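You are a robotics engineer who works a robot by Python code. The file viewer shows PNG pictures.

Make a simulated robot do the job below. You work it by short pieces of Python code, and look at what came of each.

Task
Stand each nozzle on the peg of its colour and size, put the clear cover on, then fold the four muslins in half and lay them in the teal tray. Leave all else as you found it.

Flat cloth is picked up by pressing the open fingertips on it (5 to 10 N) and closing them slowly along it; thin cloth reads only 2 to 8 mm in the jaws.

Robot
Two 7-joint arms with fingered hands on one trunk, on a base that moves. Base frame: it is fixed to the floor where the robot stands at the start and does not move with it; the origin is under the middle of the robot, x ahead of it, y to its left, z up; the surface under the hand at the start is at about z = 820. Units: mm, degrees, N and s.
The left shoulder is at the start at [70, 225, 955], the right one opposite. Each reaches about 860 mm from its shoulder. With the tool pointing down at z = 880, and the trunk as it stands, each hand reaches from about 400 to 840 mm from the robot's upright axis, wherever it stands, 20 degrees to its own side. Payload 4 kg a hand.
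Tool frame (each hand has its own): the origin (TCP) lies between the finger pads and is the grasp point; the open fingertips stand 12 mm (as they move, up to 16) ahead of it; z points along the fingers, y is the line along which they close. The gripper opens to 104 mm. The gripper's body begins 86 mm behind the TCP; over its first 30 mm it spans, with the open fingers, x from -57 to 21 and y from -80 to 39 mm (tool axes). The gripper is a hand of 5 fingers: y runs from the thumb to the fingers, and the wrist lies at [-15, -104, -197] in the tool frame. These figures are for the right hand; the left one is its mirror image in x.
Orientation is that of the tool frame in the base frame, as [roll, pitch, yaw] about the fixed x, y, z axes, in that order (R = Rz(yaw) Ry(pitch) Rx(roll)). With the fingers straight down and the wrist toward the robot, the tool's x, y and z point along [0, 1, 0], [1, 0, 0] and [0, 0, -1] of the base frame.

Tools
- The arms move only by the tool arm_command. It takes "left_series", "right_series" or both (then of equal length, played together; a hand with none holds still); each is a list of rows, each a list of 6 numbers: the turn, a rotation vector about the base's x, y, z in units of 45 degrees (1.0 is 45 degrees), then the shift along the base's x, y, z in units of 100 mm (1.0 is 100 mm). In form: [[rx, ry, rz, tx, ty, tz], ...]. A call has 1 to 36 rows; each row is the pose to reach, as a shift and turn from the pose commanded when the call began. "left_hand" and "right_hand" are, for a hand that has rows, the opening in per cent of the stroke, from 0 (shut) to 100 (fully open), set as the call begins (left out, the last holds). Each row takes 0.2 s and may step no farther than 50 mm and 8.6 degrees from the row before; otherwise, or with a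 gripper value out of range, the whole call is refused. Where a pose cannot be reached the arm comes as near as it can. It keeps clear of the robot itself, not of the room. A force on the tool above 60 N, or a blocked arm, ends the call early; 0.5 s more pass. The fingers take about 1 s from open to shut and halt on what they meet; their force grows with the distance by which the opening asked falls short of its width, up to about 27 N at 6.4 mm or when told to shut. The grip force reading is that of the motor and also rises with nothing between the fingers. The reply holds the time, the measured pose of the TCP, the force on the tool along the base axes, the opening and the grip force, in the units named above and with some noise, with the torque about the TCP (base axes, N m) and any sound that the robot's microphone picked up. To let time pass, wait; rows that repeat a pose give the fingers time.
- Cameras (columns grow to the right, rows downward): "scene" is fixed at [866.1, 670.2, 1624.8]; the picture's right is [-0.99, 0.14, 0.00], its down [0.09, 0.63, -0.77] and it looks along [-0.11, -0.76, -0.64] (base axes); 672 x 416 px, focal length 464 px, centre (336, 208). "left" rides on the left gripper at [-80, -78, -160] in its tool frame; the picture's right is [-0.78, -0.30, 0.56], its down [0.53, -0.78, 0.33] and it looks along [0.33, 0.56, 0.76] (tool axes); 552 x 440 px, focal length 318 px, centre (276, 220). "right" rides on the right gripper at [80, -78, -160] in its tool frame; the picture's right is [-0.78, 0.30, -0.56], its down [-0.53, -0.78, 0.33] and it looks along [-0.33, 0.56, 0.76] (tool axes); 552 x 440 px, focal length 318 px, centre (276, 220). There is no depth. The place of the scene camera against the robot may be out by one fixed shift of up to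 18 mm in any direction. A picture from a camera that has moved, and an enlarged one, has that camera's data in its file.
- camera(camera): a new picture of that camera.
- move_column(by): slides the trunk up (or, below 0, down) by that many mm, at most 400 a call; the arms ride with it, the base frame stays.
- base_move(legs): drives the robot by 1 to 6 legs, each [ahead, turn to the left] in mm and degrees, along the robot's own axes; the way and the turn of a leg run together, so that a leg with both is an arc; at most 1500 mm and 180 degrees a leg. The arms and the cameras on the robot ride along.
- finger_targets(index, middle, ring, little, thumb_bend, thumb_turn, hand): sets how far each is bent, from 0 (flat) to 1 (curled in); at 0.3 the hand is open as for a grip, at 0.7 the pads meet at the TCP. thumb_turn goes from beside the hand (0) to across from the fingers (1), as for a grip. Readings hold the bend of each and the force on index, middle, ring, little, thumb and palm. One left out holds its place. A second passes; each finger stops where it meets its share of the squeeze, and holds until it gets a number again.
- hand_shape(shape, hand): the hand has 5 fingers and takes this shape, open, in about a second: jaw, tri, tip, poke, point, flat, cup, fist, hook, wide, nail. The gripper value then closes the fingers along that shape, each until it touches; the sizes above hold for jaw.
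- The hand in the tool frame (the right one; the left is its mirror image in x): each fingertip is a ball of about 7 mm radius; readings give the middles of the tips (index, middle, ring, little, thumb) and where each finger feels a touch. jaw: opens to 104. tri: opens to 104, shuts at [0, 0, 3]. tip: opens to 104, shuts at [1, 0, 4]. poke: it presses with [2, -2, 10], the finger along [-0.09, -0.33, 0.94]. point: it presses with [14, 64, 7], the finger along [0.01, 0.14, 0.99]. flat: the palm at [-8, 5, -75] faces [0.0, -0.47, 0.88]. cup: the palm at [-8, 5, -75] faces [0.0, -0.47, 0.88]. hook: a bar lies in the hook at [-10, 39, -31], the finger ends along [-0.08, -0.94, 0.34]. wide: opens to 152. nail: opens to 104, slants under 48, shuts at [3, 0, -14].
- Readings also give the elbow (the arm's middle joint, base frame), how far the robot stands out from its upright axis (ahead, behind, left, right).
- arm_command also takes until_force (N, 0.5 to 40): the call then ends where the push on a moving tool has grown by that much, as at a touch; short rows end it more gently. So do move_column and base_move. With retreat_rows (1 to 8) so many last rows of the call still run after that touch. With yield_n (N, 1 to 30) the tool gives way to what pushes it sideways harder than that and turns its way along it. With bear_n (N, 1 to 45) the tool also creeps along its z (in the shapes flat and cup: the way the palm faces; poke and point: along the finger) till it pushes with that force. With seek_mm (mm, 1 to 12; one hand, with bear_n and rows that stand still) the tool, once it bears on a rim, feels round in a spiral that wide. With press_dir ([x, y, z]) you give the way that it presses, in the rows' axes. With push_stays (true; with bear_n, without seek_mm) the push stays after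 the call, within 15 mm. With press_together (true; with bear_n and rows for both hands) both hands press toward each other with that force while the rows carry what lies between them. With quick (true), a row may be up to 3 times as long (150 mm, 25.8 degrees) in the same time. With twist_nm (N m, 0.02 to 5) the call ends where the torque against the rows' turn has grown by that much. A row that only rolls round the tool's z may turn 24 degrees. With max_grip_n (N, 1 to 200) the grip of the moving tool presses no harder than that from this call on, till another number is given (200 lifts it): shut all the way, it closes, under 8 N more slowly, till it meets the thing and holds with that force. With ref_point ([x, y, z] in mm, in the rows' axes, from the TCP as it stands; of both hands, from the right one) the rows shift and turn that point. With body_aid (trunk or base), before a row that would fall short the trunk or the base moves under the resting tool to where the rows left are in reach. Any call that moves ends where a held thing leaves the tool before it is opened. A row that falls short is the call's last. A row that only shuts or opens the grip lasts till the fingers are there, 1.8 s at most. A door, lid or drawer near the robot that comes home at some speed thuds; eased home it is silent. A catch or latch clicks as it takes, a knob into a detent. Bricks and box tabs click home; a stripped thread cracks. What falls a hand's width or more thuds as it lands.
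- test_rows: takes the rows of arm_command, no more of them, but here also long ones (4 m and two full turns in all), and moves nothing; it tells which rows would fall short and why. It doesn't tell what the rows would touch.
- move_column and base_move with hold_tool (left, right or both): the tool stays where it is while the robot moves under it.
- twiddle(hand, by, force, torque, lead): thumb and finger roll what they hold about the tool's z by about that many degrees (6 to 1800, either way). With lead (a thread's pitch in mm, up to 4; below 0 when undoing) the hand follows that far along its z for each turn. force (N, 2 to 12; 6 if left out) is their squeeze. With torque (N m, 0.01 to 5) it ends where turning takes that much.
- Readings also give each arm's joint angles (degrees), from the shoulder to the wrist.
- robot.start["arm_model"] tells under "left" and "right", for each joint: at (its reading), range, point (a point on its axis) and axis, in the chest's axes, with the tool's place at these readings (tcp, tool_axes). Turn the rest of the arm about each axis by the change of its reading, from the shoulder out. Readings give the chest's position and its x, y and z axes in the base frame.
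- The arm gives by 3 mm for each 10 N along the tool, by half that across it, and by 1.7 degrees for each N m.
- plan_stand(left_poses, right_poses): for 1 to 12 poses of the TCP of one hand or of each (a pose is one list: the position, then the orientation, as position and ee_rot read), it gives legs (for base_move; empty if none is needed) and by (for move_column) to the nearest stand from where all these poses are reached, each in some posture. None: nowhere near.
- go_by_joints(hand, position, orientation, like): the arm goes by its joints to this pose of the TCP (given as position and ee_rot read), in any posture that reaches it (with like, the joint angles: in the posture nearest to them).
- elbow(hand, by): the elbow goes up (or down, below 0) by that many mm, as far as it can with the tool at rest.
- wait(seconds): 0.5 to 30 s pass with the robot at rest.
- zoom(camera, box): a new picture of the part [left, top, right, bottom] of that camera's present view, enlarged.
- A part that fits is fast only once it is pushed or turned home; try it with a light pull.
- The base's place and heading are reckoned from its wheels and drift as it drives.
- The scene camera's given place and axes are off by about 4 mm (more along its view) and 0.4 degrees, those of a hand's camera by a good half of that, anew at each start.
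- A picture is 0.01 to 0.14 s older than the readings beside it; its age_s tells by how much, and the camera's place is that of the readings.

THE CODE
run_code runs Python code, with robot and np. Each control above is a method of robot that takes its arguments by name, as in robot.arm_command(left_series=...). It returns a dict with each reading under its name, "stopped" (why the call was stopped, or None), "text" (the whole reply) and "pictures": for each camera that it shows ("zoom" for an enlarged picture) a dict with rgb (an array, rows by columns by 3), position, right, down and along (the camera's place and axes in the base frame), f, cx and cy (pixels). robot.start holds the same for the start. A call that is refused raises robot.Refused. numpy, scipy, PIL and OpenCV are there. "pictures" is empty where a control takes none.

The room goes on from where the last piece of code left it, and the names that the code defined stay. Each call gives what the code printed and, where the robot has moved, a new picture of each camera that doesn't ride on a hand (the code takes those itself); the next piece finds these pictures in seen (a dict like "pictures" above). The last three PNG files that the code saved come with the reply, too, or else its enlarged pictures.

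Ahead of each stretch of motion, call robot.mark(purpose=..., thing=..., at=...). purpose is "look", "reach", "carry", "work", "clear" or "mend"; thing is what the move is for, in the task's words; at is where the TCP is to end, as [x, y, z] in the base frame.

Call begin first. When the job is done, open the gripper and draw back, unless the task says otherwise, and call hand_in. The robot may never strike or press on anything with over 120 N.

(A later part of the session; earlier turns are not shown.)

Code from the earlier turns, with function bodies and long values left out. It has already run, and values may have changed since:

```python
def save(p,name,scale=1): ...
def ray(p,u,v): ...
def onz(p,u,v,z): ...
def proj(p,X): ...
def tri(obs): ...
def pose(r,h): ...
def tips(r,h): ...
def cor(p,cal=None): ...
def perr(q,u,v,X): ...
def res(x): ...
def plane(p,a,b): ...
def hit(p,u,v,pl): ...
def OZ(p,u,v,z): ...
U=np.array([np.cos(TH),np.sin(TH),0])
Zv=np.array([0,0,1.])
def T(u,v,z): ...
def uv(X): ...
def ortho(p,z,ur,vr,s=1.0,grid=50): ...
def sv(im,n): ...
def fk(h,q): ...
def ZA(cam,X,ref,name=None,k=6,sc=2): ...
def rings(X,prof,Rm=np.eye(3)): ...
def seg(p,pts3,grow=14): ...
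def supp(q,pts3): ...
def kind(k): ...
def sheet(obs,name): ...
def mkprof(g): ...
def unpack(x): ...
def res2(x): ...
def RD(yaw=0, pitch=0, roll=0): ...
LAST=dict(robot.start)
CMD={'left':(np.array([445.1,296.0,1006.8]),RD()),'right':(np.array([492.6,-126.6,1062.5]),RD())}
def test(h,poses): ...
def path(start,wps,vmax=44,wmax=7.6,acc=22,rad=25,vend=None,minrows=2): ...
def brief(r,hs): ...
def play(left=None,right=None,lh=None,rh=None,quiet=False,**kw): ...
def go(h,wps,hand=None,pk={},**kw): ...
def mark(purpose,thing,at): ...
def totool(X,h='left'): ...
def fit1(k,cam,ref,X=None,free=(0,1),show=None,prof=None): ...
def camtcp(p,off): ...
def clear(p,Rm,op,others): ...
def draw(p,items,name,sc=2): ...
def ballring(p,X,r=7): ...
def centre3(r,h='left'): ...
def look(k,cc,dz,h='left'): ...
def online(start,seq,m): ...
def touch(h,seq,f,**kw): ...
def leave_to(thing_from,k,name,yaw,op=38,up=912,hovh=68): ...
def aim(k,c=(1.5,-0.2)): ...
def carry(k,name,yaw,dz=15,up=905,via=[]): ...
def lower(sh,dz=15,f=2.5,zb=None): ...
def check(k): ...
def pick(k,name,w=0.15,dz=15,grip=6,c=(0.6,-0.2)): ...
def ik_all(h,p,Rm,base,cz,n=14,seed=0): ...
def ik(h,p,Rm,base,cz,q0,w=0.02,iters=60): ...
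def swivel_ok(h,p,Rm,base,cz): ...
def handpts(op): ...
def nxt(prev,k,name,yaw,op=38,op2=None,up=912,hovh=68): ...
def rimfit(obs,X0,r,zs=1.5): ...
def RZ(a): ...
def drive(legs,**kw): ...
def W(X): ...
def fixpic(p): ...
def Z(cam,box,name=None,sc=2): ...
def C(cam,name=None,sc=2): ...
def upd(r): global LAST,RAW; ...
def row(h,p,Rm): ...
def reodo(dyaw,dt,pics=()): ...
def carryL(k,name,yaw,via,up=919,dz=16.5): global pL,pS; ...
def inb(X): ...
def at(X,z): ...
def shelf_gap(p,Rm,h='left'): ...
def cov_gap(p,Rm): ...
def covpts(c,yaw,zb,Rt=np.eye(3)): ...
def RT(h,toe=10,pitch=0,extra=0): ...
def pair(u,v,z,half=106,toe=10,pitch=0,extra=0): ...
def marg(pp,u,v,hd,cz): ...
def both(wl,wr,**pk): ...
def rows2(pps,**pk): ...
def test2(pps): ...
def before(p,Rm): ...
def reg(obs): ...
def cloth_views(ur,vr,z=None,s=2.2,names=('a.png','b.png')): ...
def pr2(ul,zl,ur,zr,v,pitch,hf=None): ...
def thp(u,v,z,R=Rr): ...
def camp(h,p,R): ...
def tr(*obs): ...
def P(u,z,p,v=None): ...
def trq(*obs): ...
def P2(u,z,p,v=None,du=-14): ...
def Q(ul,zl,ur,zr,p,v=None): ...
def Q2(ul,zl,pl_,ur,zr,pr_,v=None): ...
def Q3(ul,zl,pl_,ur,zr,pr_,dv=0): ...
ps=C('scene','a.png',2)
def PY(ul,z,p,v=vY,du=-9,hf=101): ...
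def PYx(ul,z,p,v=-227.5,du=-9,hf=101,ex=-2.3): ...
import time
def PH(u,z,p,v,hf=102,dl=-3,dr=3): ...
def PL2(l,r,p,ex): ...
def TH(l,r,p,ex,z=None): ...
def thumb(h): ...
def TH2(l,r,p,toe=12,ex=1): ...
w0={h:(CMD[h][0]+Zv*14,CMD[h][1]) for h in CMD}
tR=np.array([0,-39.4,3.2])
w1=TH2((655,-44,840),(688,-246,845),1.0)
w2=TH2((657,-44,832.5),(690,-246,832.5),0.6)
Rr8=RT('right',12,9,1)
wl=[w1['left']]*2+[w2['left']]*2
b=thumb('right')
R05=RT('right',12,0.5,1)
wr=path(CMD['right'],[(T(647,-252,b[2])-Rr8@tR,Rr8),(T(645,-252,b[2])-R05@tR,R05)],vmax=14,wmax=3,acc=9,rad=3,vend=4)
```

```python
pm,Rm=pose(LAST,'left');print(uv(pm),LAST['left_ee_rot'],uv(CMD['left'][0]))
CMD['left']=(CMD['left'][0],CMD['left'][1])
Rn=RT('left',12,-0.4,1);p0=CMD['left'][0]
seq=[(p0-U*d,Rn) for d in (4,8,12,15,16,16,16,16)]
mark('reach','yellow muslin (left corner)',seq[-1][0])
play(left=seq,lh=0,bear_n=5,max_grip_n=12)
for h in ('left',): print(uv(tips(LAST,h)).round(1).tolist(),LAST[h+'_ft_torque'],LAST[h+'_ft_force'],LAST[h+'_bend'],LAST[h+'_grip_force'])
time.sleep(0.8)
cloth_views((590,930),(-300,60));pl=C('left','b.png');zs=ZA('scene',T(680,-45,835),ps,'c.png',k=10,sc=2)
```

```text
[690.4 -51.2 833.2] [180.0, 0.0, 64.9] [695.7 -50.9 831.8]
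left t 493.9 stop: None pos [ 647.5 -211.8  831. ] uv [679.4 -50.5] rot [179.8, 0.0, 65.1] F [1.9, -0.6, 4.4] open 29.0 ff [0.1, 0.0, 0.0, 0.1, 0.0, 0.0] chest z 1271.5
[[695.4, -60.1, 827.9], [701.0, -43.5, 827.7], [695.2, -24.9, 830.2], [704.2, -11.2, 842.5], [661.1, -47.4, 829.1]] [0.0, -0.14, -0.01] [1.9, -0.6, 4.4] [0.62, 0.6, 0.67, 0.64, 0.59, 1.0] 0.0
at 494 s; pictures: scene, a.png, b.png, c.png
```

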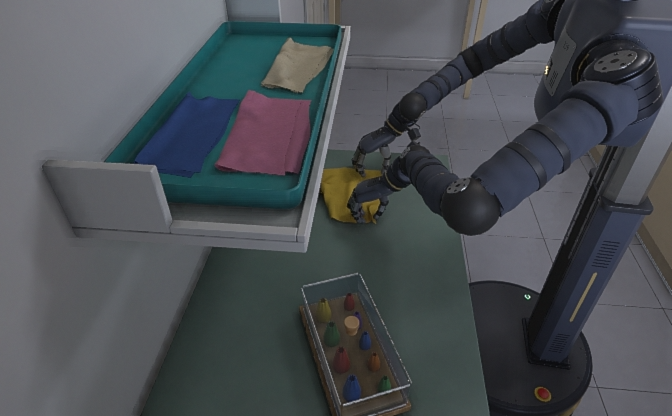

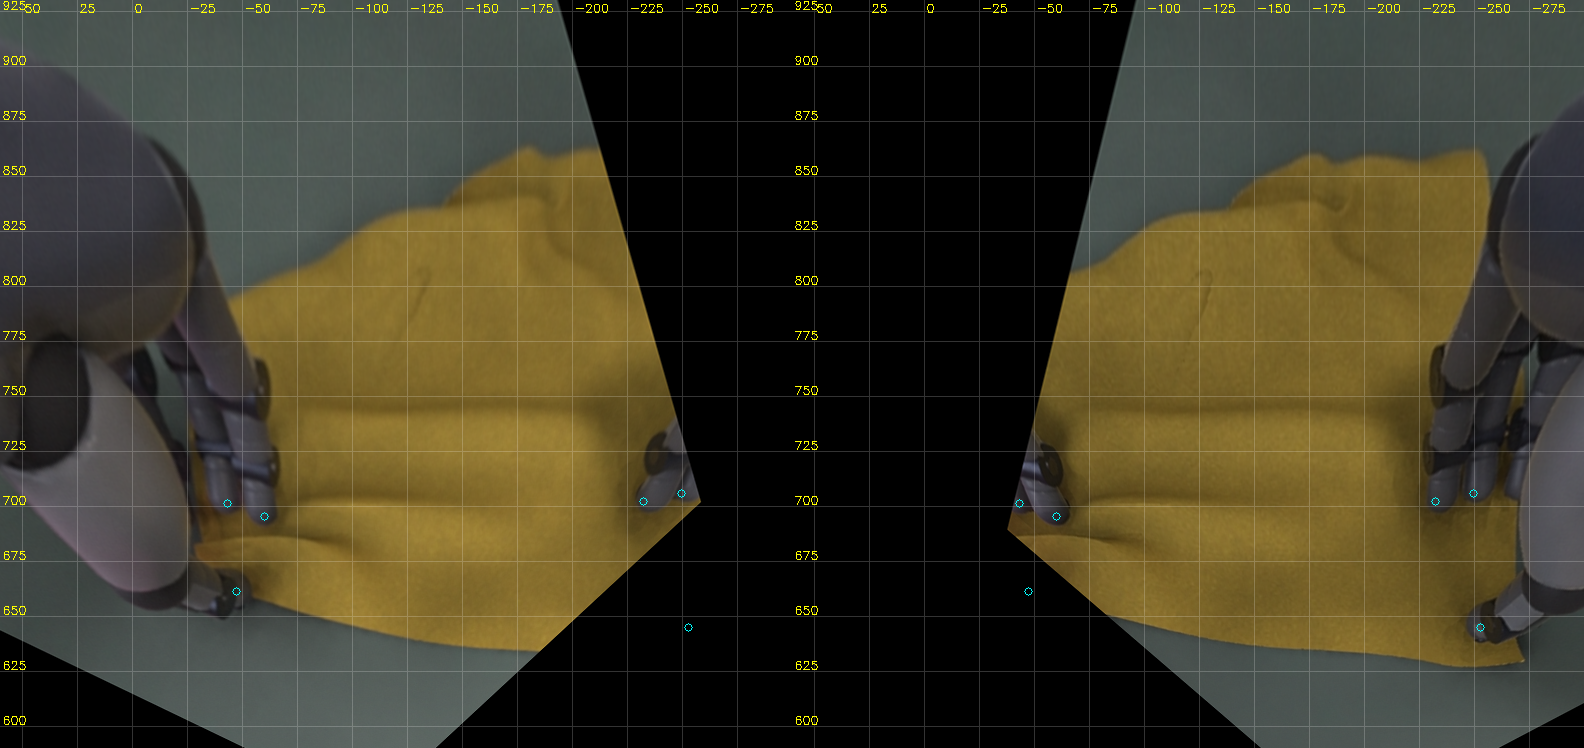

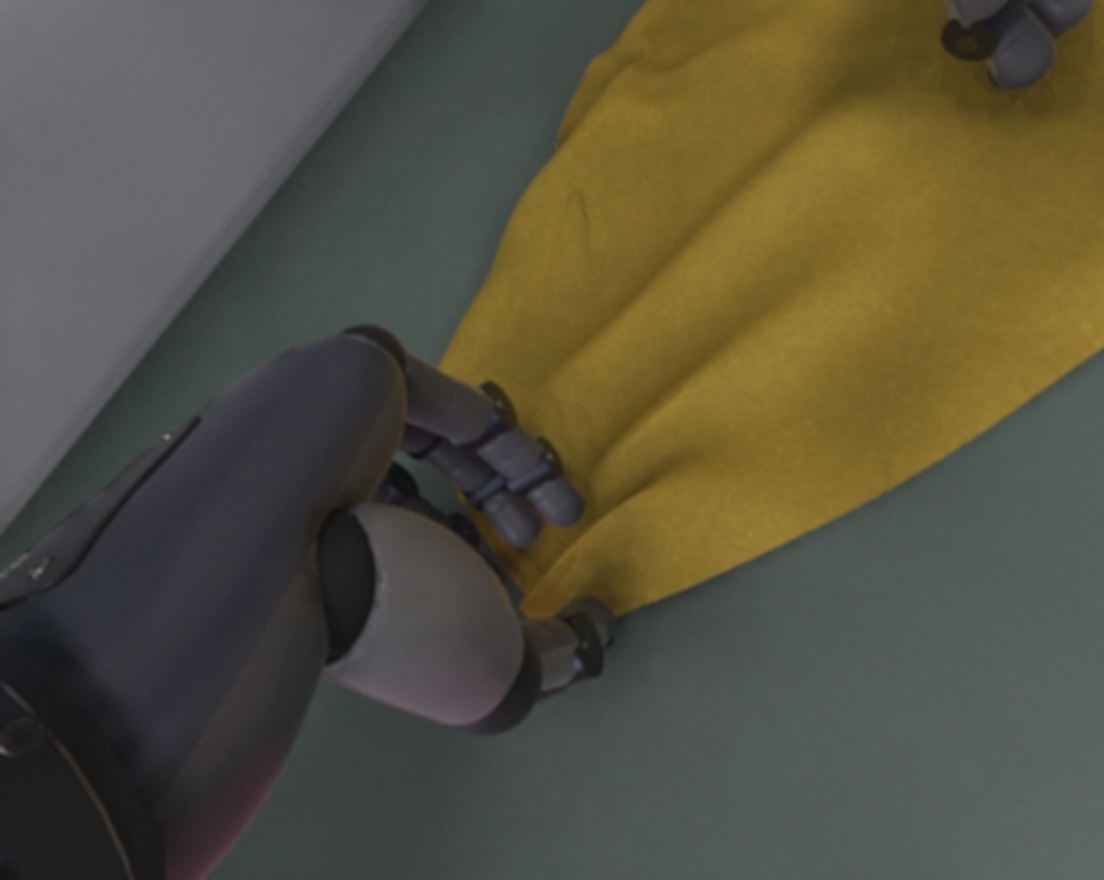

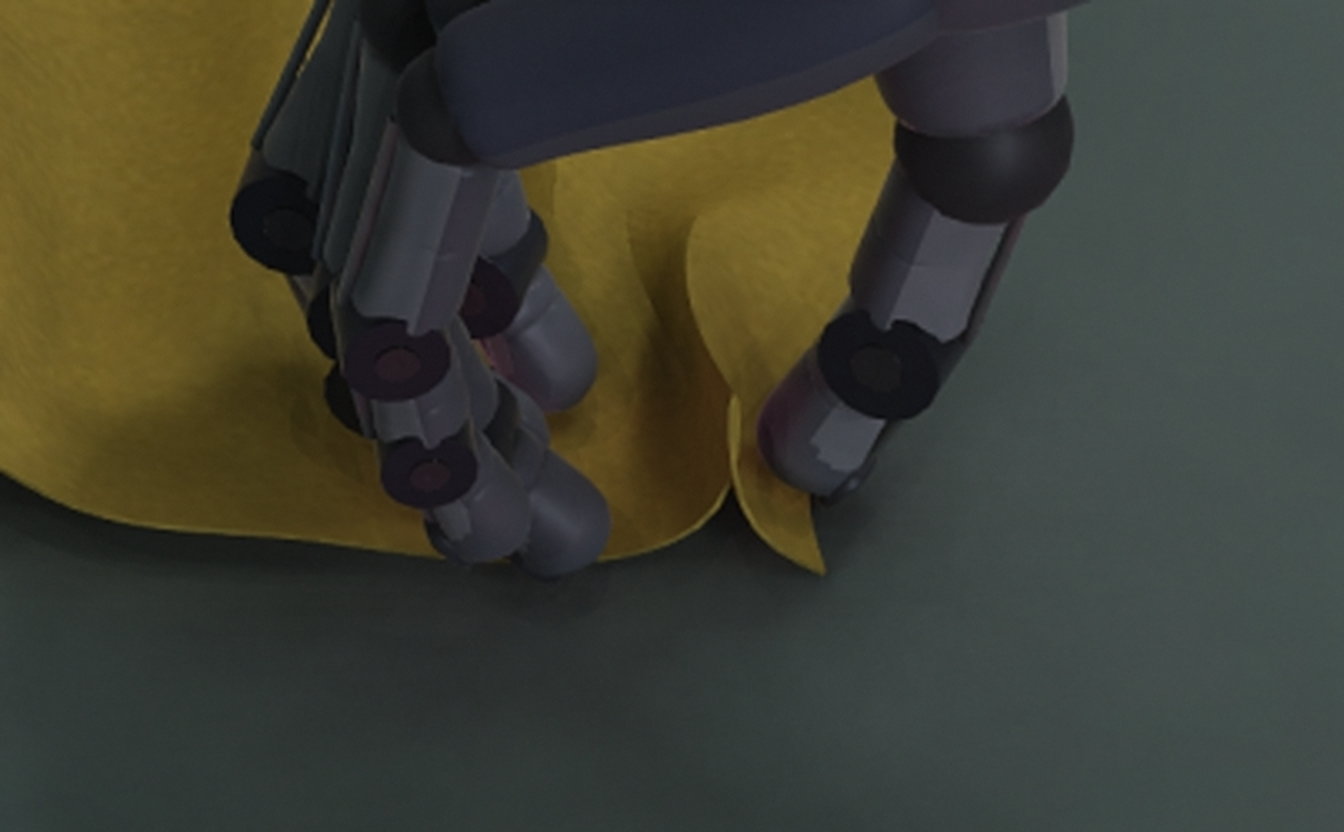

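```python
p0,R0=CMD['left'];Rn=RT('left',12,0.3,1)
seq=[(p0-U*d+Zv*0.5,Rn) for d in (2,4,5,5,5,5,5)]
play(left=seq,lh=0,bear_n=2.5,max_grip_n=16)
for h in ('left',): print(uv(tips(LAST,h)).round(1).tolist(),LAST[h+'_ft_torque'],LAST[h+'_ft_force'],LAST[h+'_bend'],LAST[h+'_grip_force'])
time.sleep(0.8)
cloth_views((590,930),(-300,60));pl=C('left','b.png');zs=ZA('scene',T(680,-45,835),ps,'c.png',k=10,sc=2)
```

```text
left t 495.9 stop: None pos [ 640.9 -211.5  833.3] uv [672.9 -51.8] rot [-179.8, 0.2, 65.1] F [-1.4, -0.5, 2.0] open 0.1 ff [0.0, 0.1, 0.0, 0.1, 0.0, 0.0] chest z 1271.5
[[678.9, -59.2, 828.2], [690.7, -42.6, 830.4], [680.8, -24.8, 833.6], [685.8, -11.8, 844.9], [670.8, -50.1, 830.8]] [-0.01, 0.01, 0.04] [-1.4, -0.5, 2.0] [0.66, 0.63, 0.71, 0.71, 0.7, 1.0] 16.0
at 496 s; pictures: scene, a.png, b.png, c.png
```

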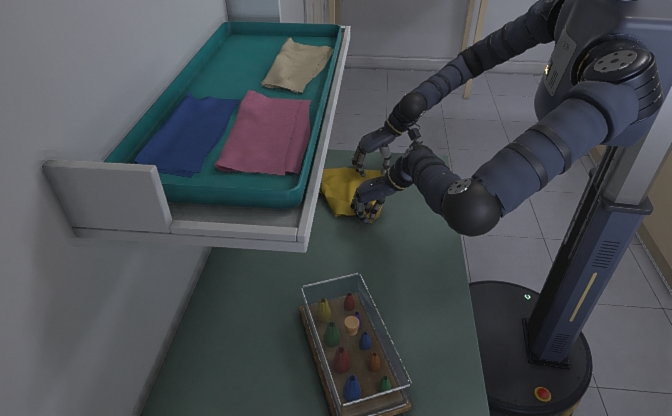

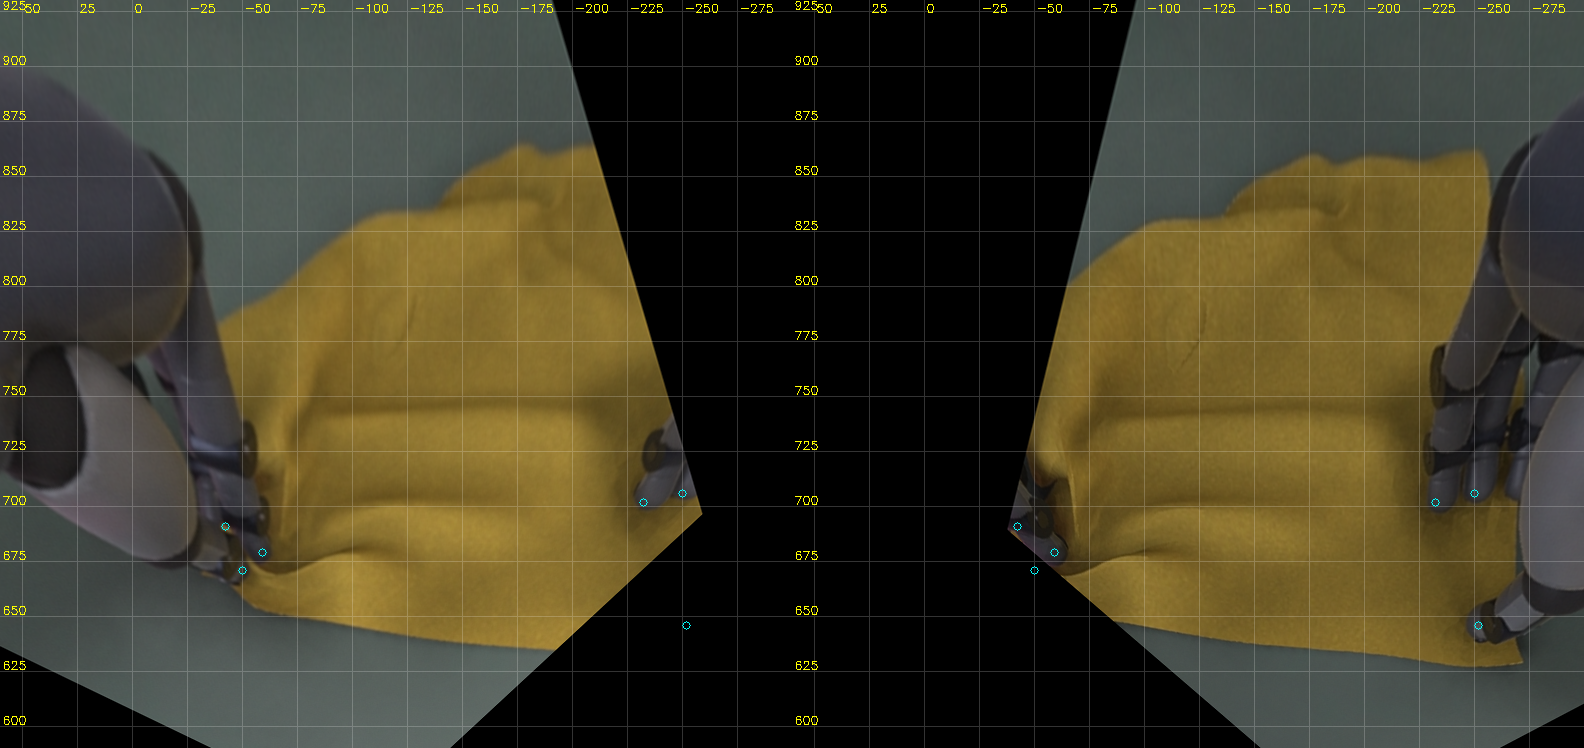

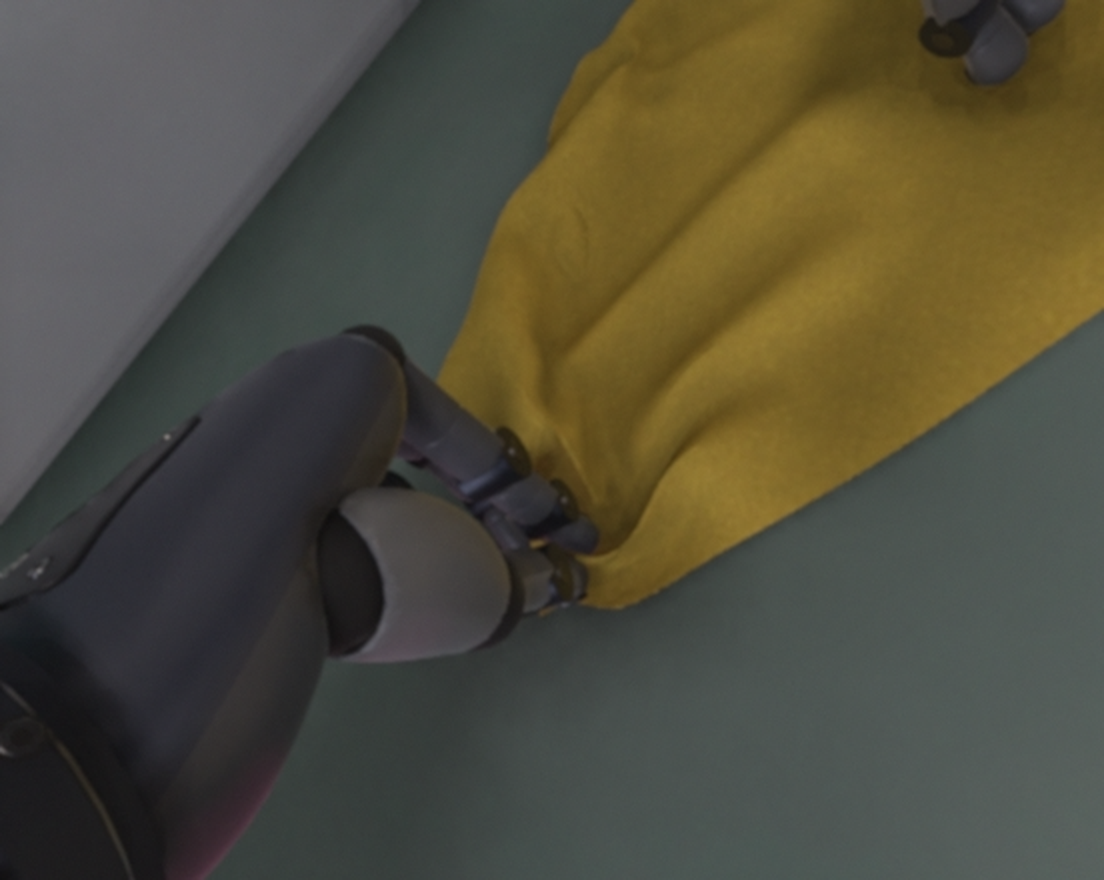

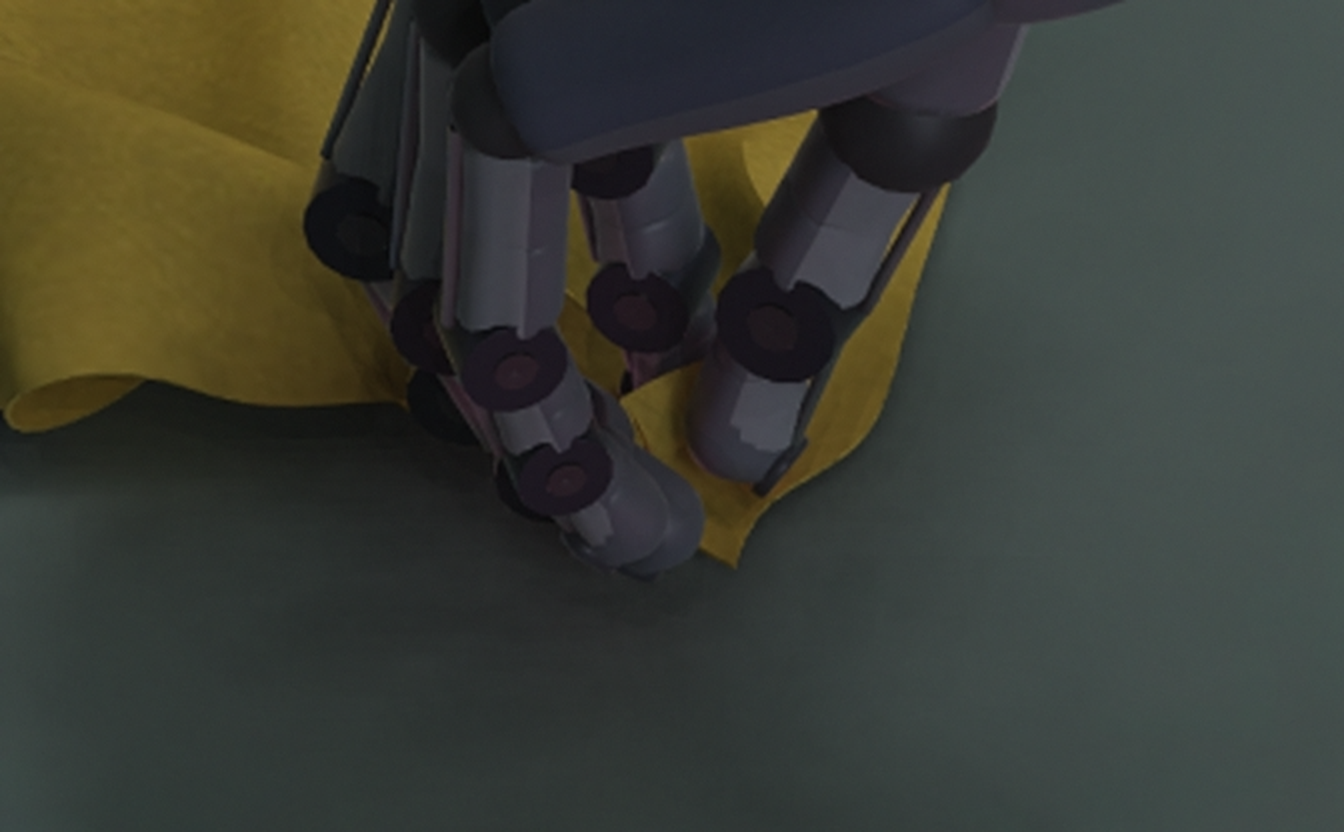

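```python
pm,Rm=pose(LAST,'right');print(uv(pm),uv(CMD['right'][0]))
R0=RT('right',12,0.0,1);tR=np.array([0,-39.4,3.2])
p0=CMD['right'][0]
pt=T(636,-252,832.5)-R0@tR
mark('reach','yellow muslin (right corner)',pt)
play(right=[(p0+Zv*8,R0),(p0+Zv*9,R0)],max_grip_n=200,quiet=True)
print(uv(pose(LAST,'right')[0]),uv(CMD['right'][0]));CMD['right']=(pose(LAST,'right')[0],R0)
play(right=[(pt+Zv*5,R0)]*2+[(pt,R0)],rh=60)
play(right=[CMD['right']]*5,bear_n=7)
for h in ('right',): print(uv(tips(LAST,h)).round(1).tolist(),LAST[h+'_ft_torque'],LAST[h+'_ft_force'],LAST[h+'_bend'])
print(LAST['left_grip_force'],LAST['left_opening'])
cloth_views((590,930),(-300,60));pr=C('right','c.png')
```

```text
[ 678.9 -244.7  832.7] [ 678.6 -244.4  833.2]
!! off by right [ 2.  -1.4 -4.5]
[ 680.9 -245.2  837.7] [ 678.6 -244.4  842.2]
right t 498.0 stop: None pos [ 595.3 -395.7  835.2] uv [ 672.8 -241.6] rot [179.8, -0.3, 89.3] F [0.5, 0.5, 0.0] open 60.3 ff [0.0, 0.0, 0.1, 0.1, 0.1, 0.1] chest z 1271.5
right t 499.3 stop: None pos [ 595.9 -396.4  832.1] uv [ 673.5 -242.1] rot [179.7, -0.3, 89.3] F [-0.8, -0.7, 7.8] open 62.1 ff [0.0, 0.0, 0.1, 0.1, 0.1, 0.0] chest z 1271.5
[[709.0, -227.0, 828.5], [711.9, -243.5, 828.7], [717.6, -259.2, 831.2], [723.0, -274.7, 844.8], [634.8, -250.9, 829.0]] [-0.06, 0.03, -0.02] [-0.8, -0.7, 7.8] [0.46, 0.47, 0.46, 0.46, 0.46, 1.0]
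15.5 0.1
at 499 s; pictures: scene, a.png, c.png
```

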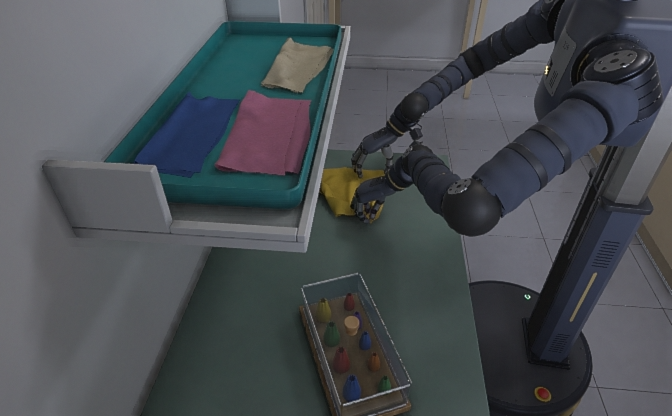

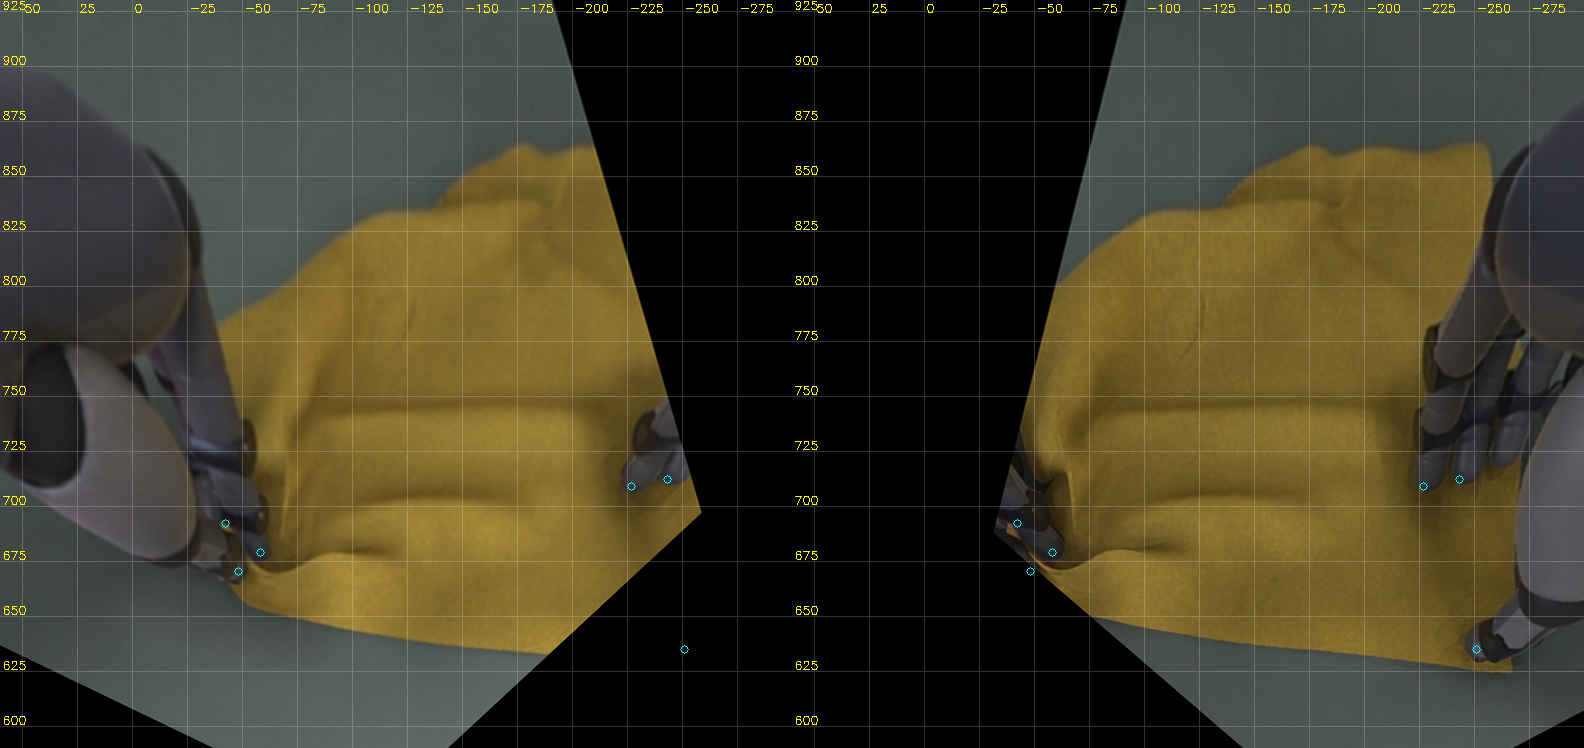

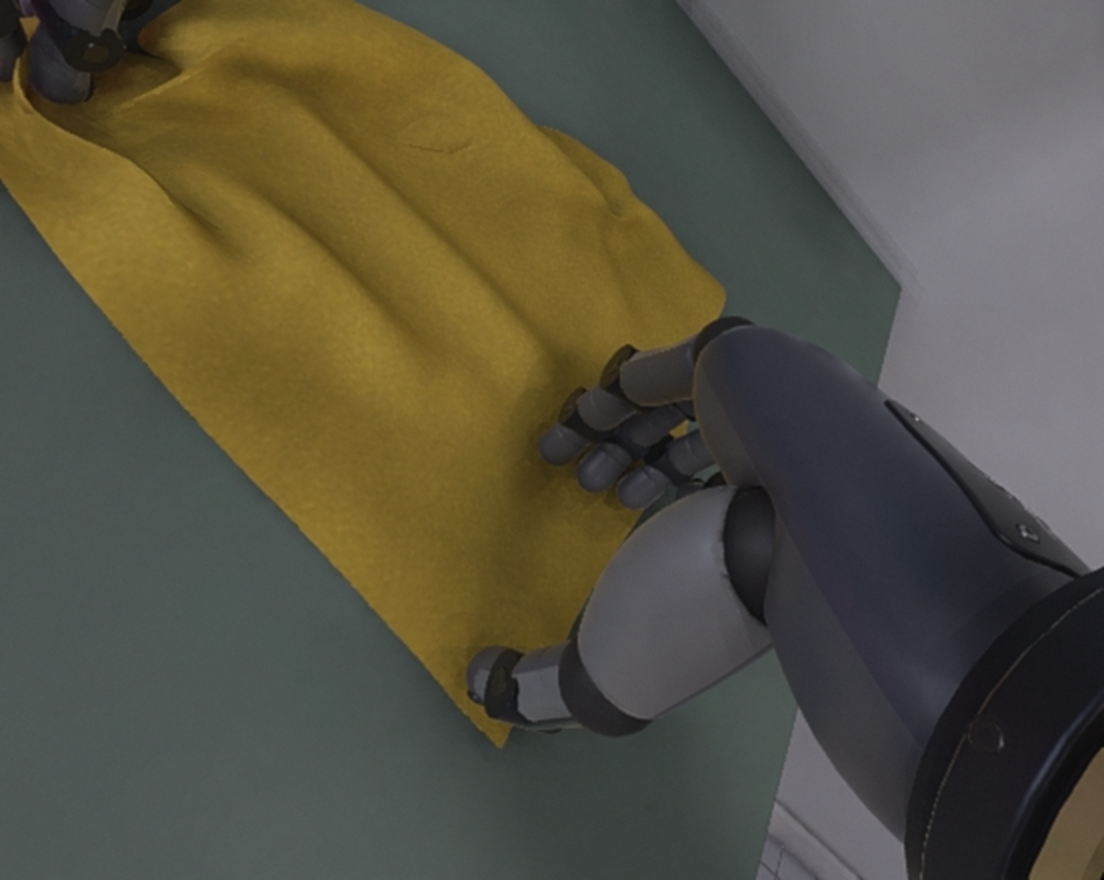

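```python
r=upd(robot.finger_targets(hand='right',thumb_bend=0.72))
for h in ('right',): print(uv(tips(LAST,h)).round(1).tolist(),LAST[h+'_ft_torque'],LAST[h+'_ft_force'],LAST[h+'_bend'])
time.sleep(0.5)
cloth_views((590,930),(-300,60));pr=C('right','c.png');zs=ZA('scene',T(670,-245,835),ps,'b.png',k=10,sc=2)
```

```text
[[705.0, -226.8, 830.5], [709.4, -243.5, 830.3], [713.6, -259.0, 833.1], [719.2, -274.4, 846.6], [644.3, -247.2, 829.1]] [0.0, 0.59, 0.03] [-9.6, -1.1, 15.1] [0.46, 0.45, 0.46, 0.46, 0.65, 1.0]
at 501 s; pictures: scene, a.png, c.png, b.png
```

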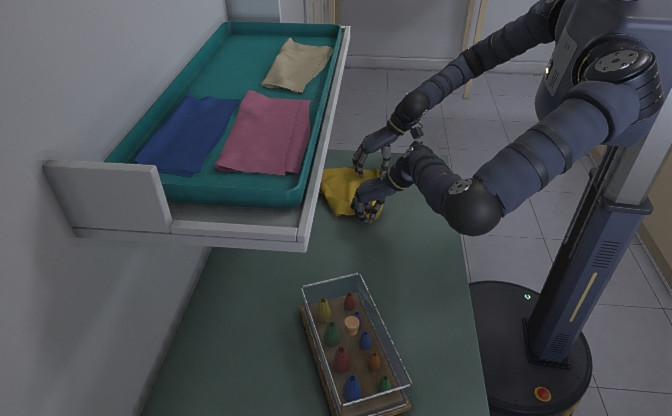

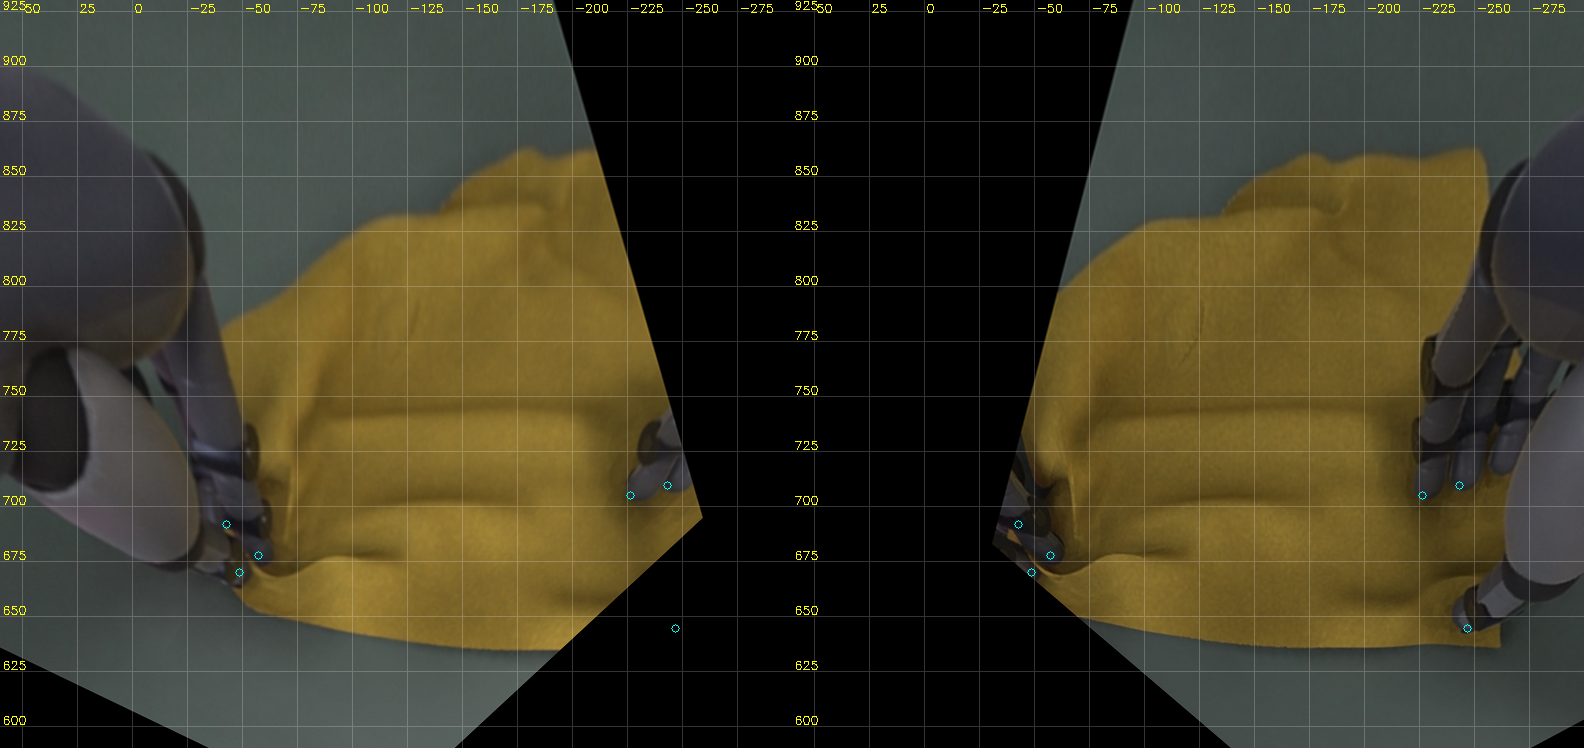

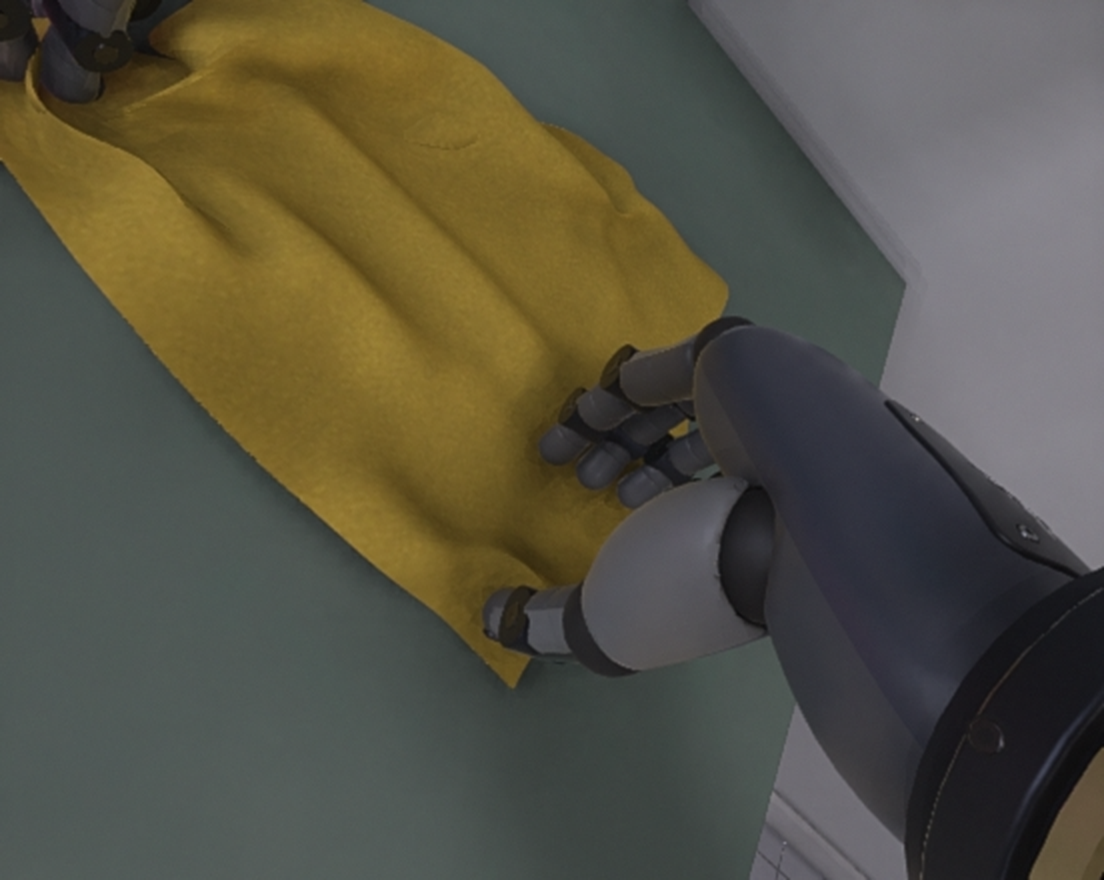

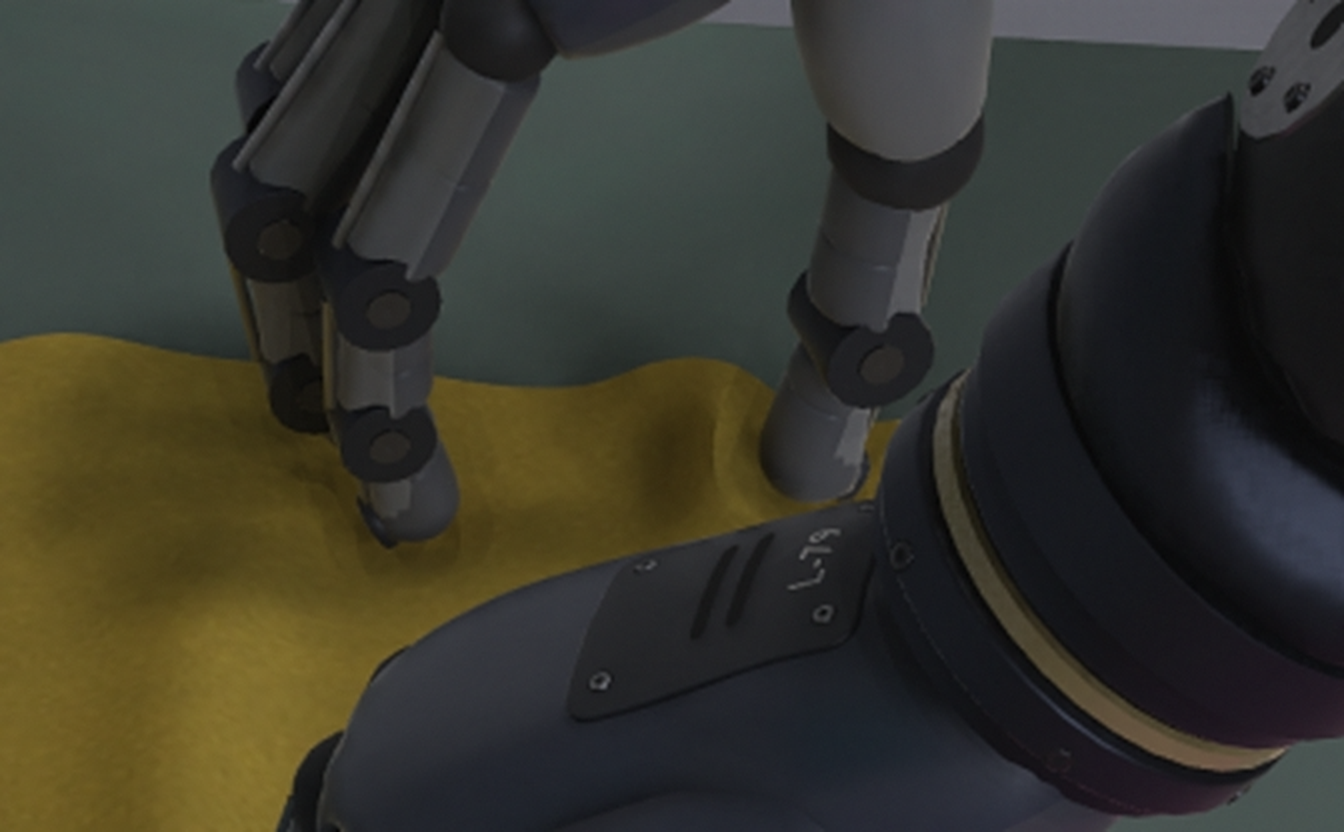

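```python
p0,R0=CMD['right']
seq=[(p0+U*d+Zv*1.0,R0) for d in (1,2,3,4,4,4)]
play(right=seq,bear_n=5)
for h in ('right',): print(uv(tips(LAST,h)).round(1).tolist(),LAST[h+'_ft_torque'],LAST[h+'_ft_force'],LAST[h+'_bend'])
time.sleep(0.5)
cloth_views((590,930),(-300,60));pr=C('right','c.png');zs=ZA('scene',T(670,-245,835),ps,'b.png',k=10,sc=2)
```

```text
right t 501.9 stop: None pos [ 597.6 -397.5  831.6] uv [ 675.4 -242.8] rot [179.4, -0.3, 89.3] F [-1.9, 1.0, 4.3] open 28.8 ff [0.0, 0.0, 0.0, 0.0, 0.0, 0.0] chest z 1271.7
[[711.0, -227.7, 828.2], [712.8, -244.8, 828.0], [719.5, -259.9, 830.9], [724.8, -275.4, 844.5], [669.6, -240.4, 829.6]] [-0.01, -0.06, 0.03] [-1.9, 1.0, 4.3] [0.46, 0.48, 0.46, 0.46, 0.73, 1.0]
at 502 s; pictures: scene, a.png, c.png, b.png
```

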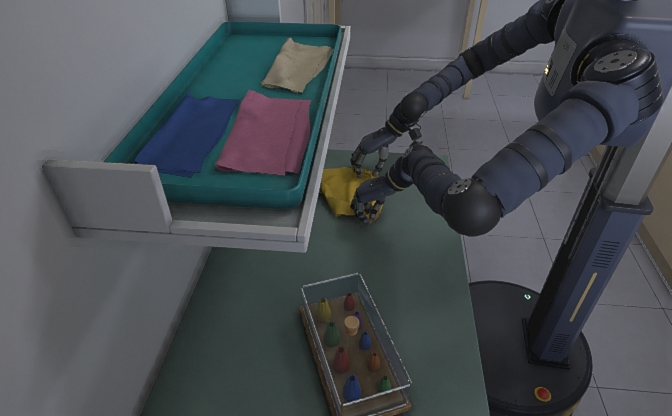

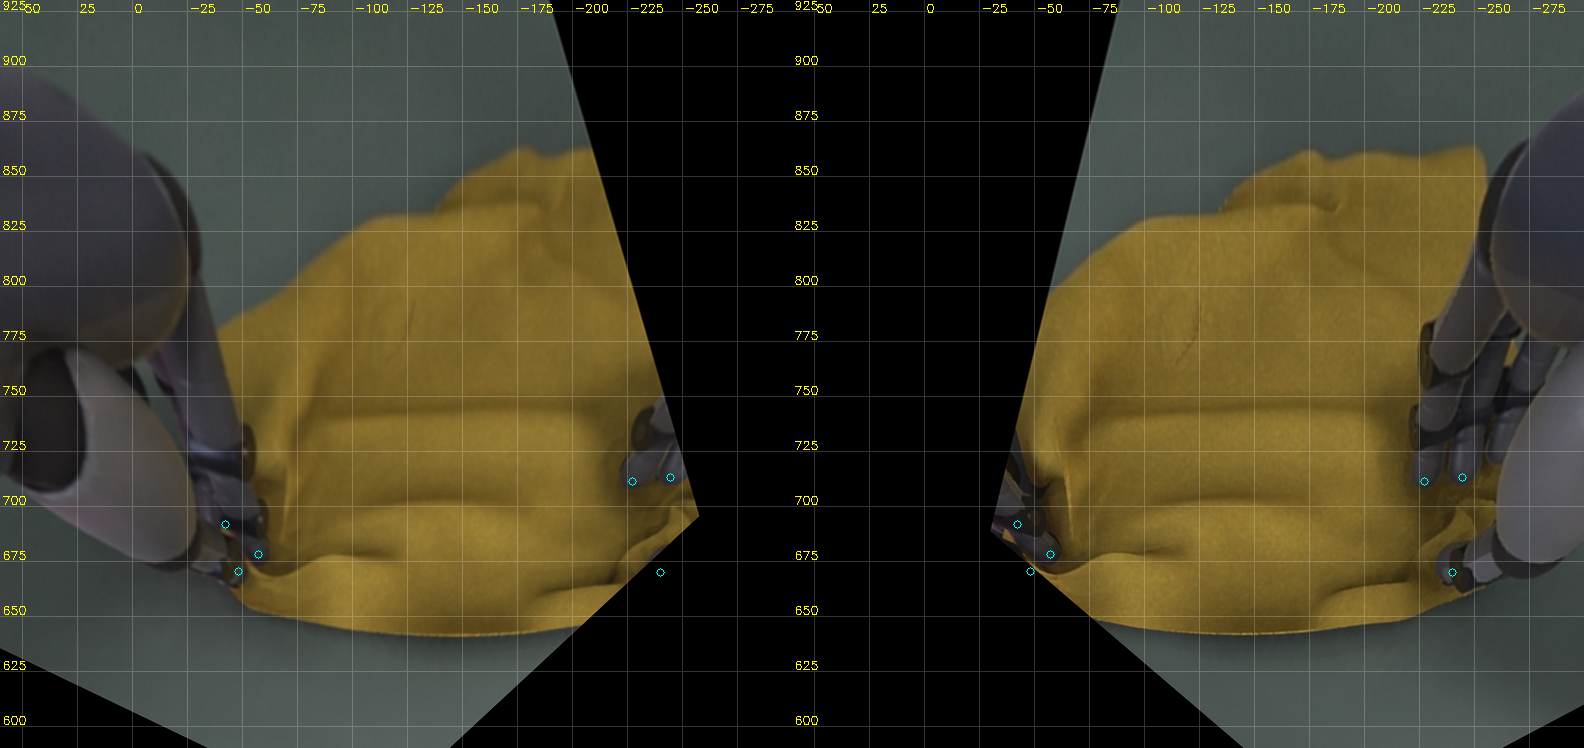

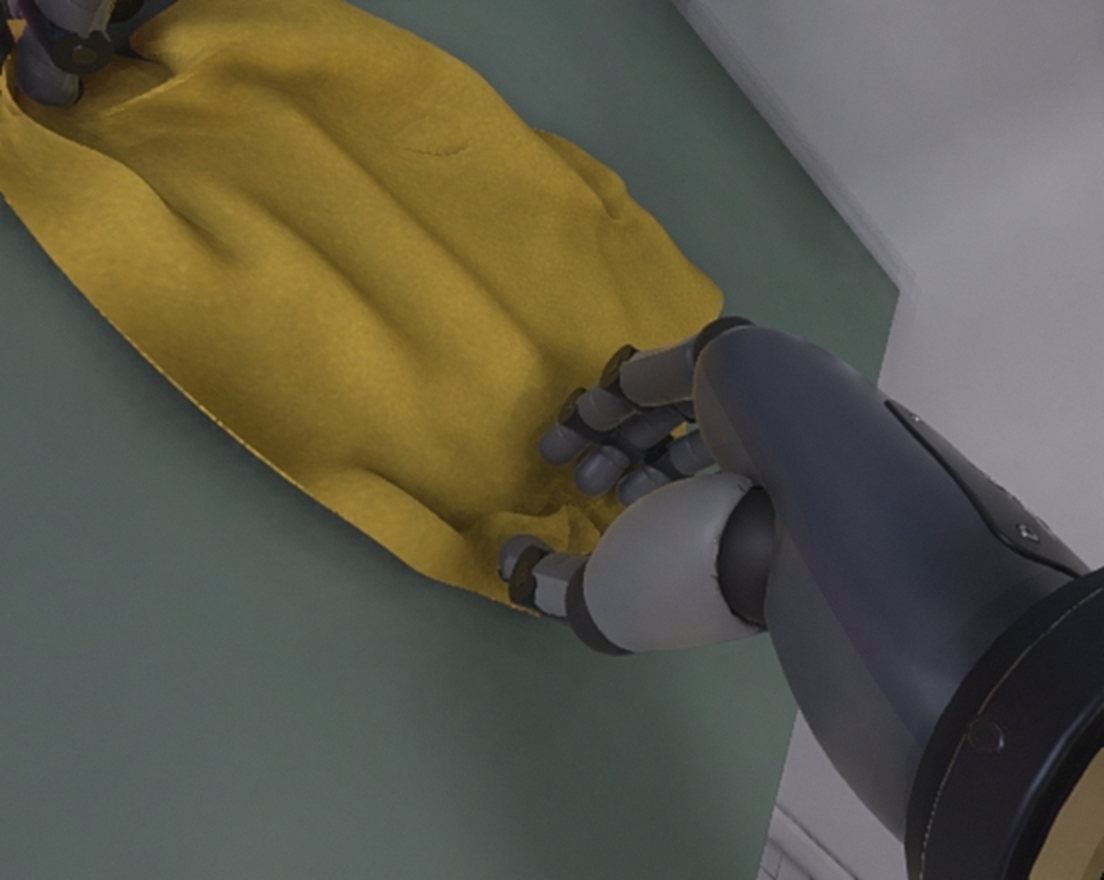

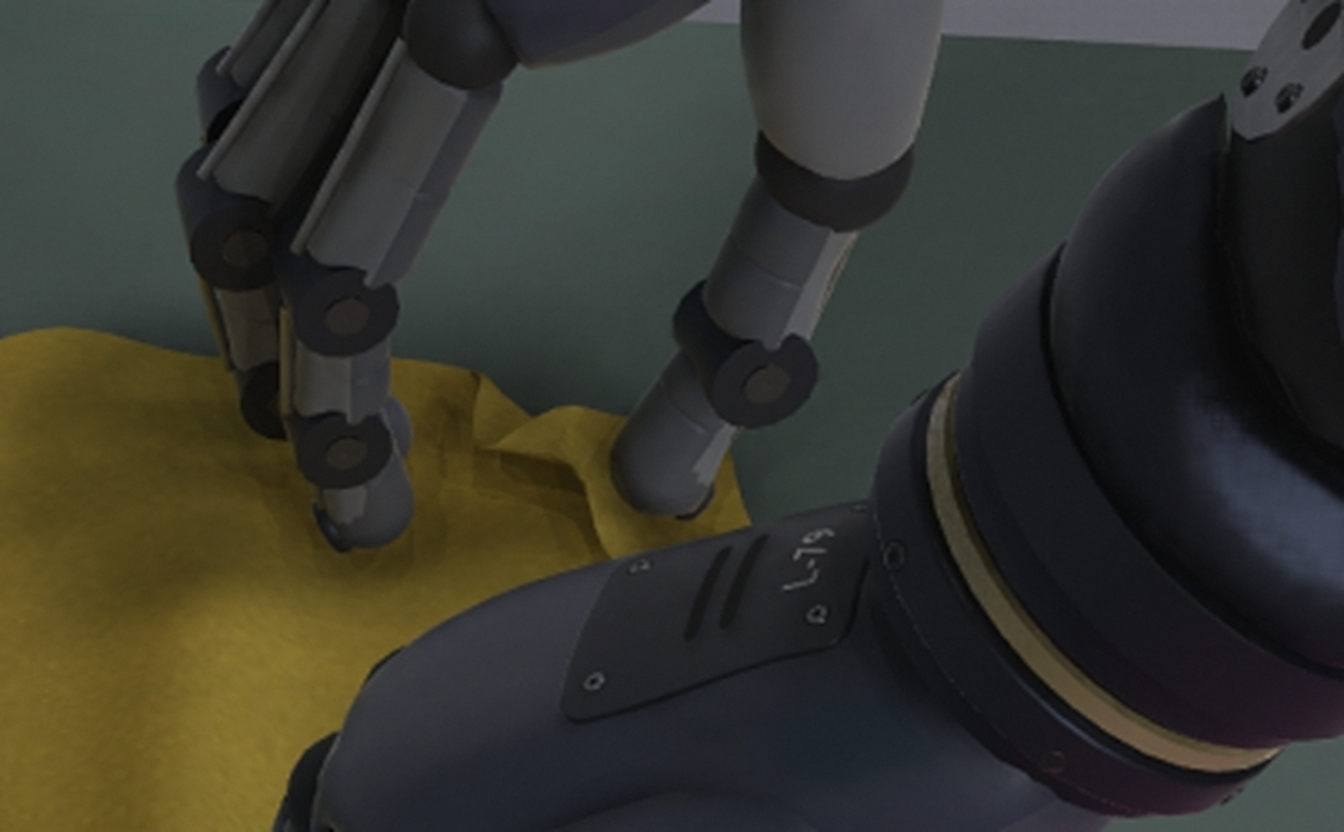

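```python
z1=Z('right',[200,215,338,325],'a.png',2);z2=Z('left',[440,0,552,90],'b.png',2)
```

```text
at 502 s; pictures: a.png, b.png
```

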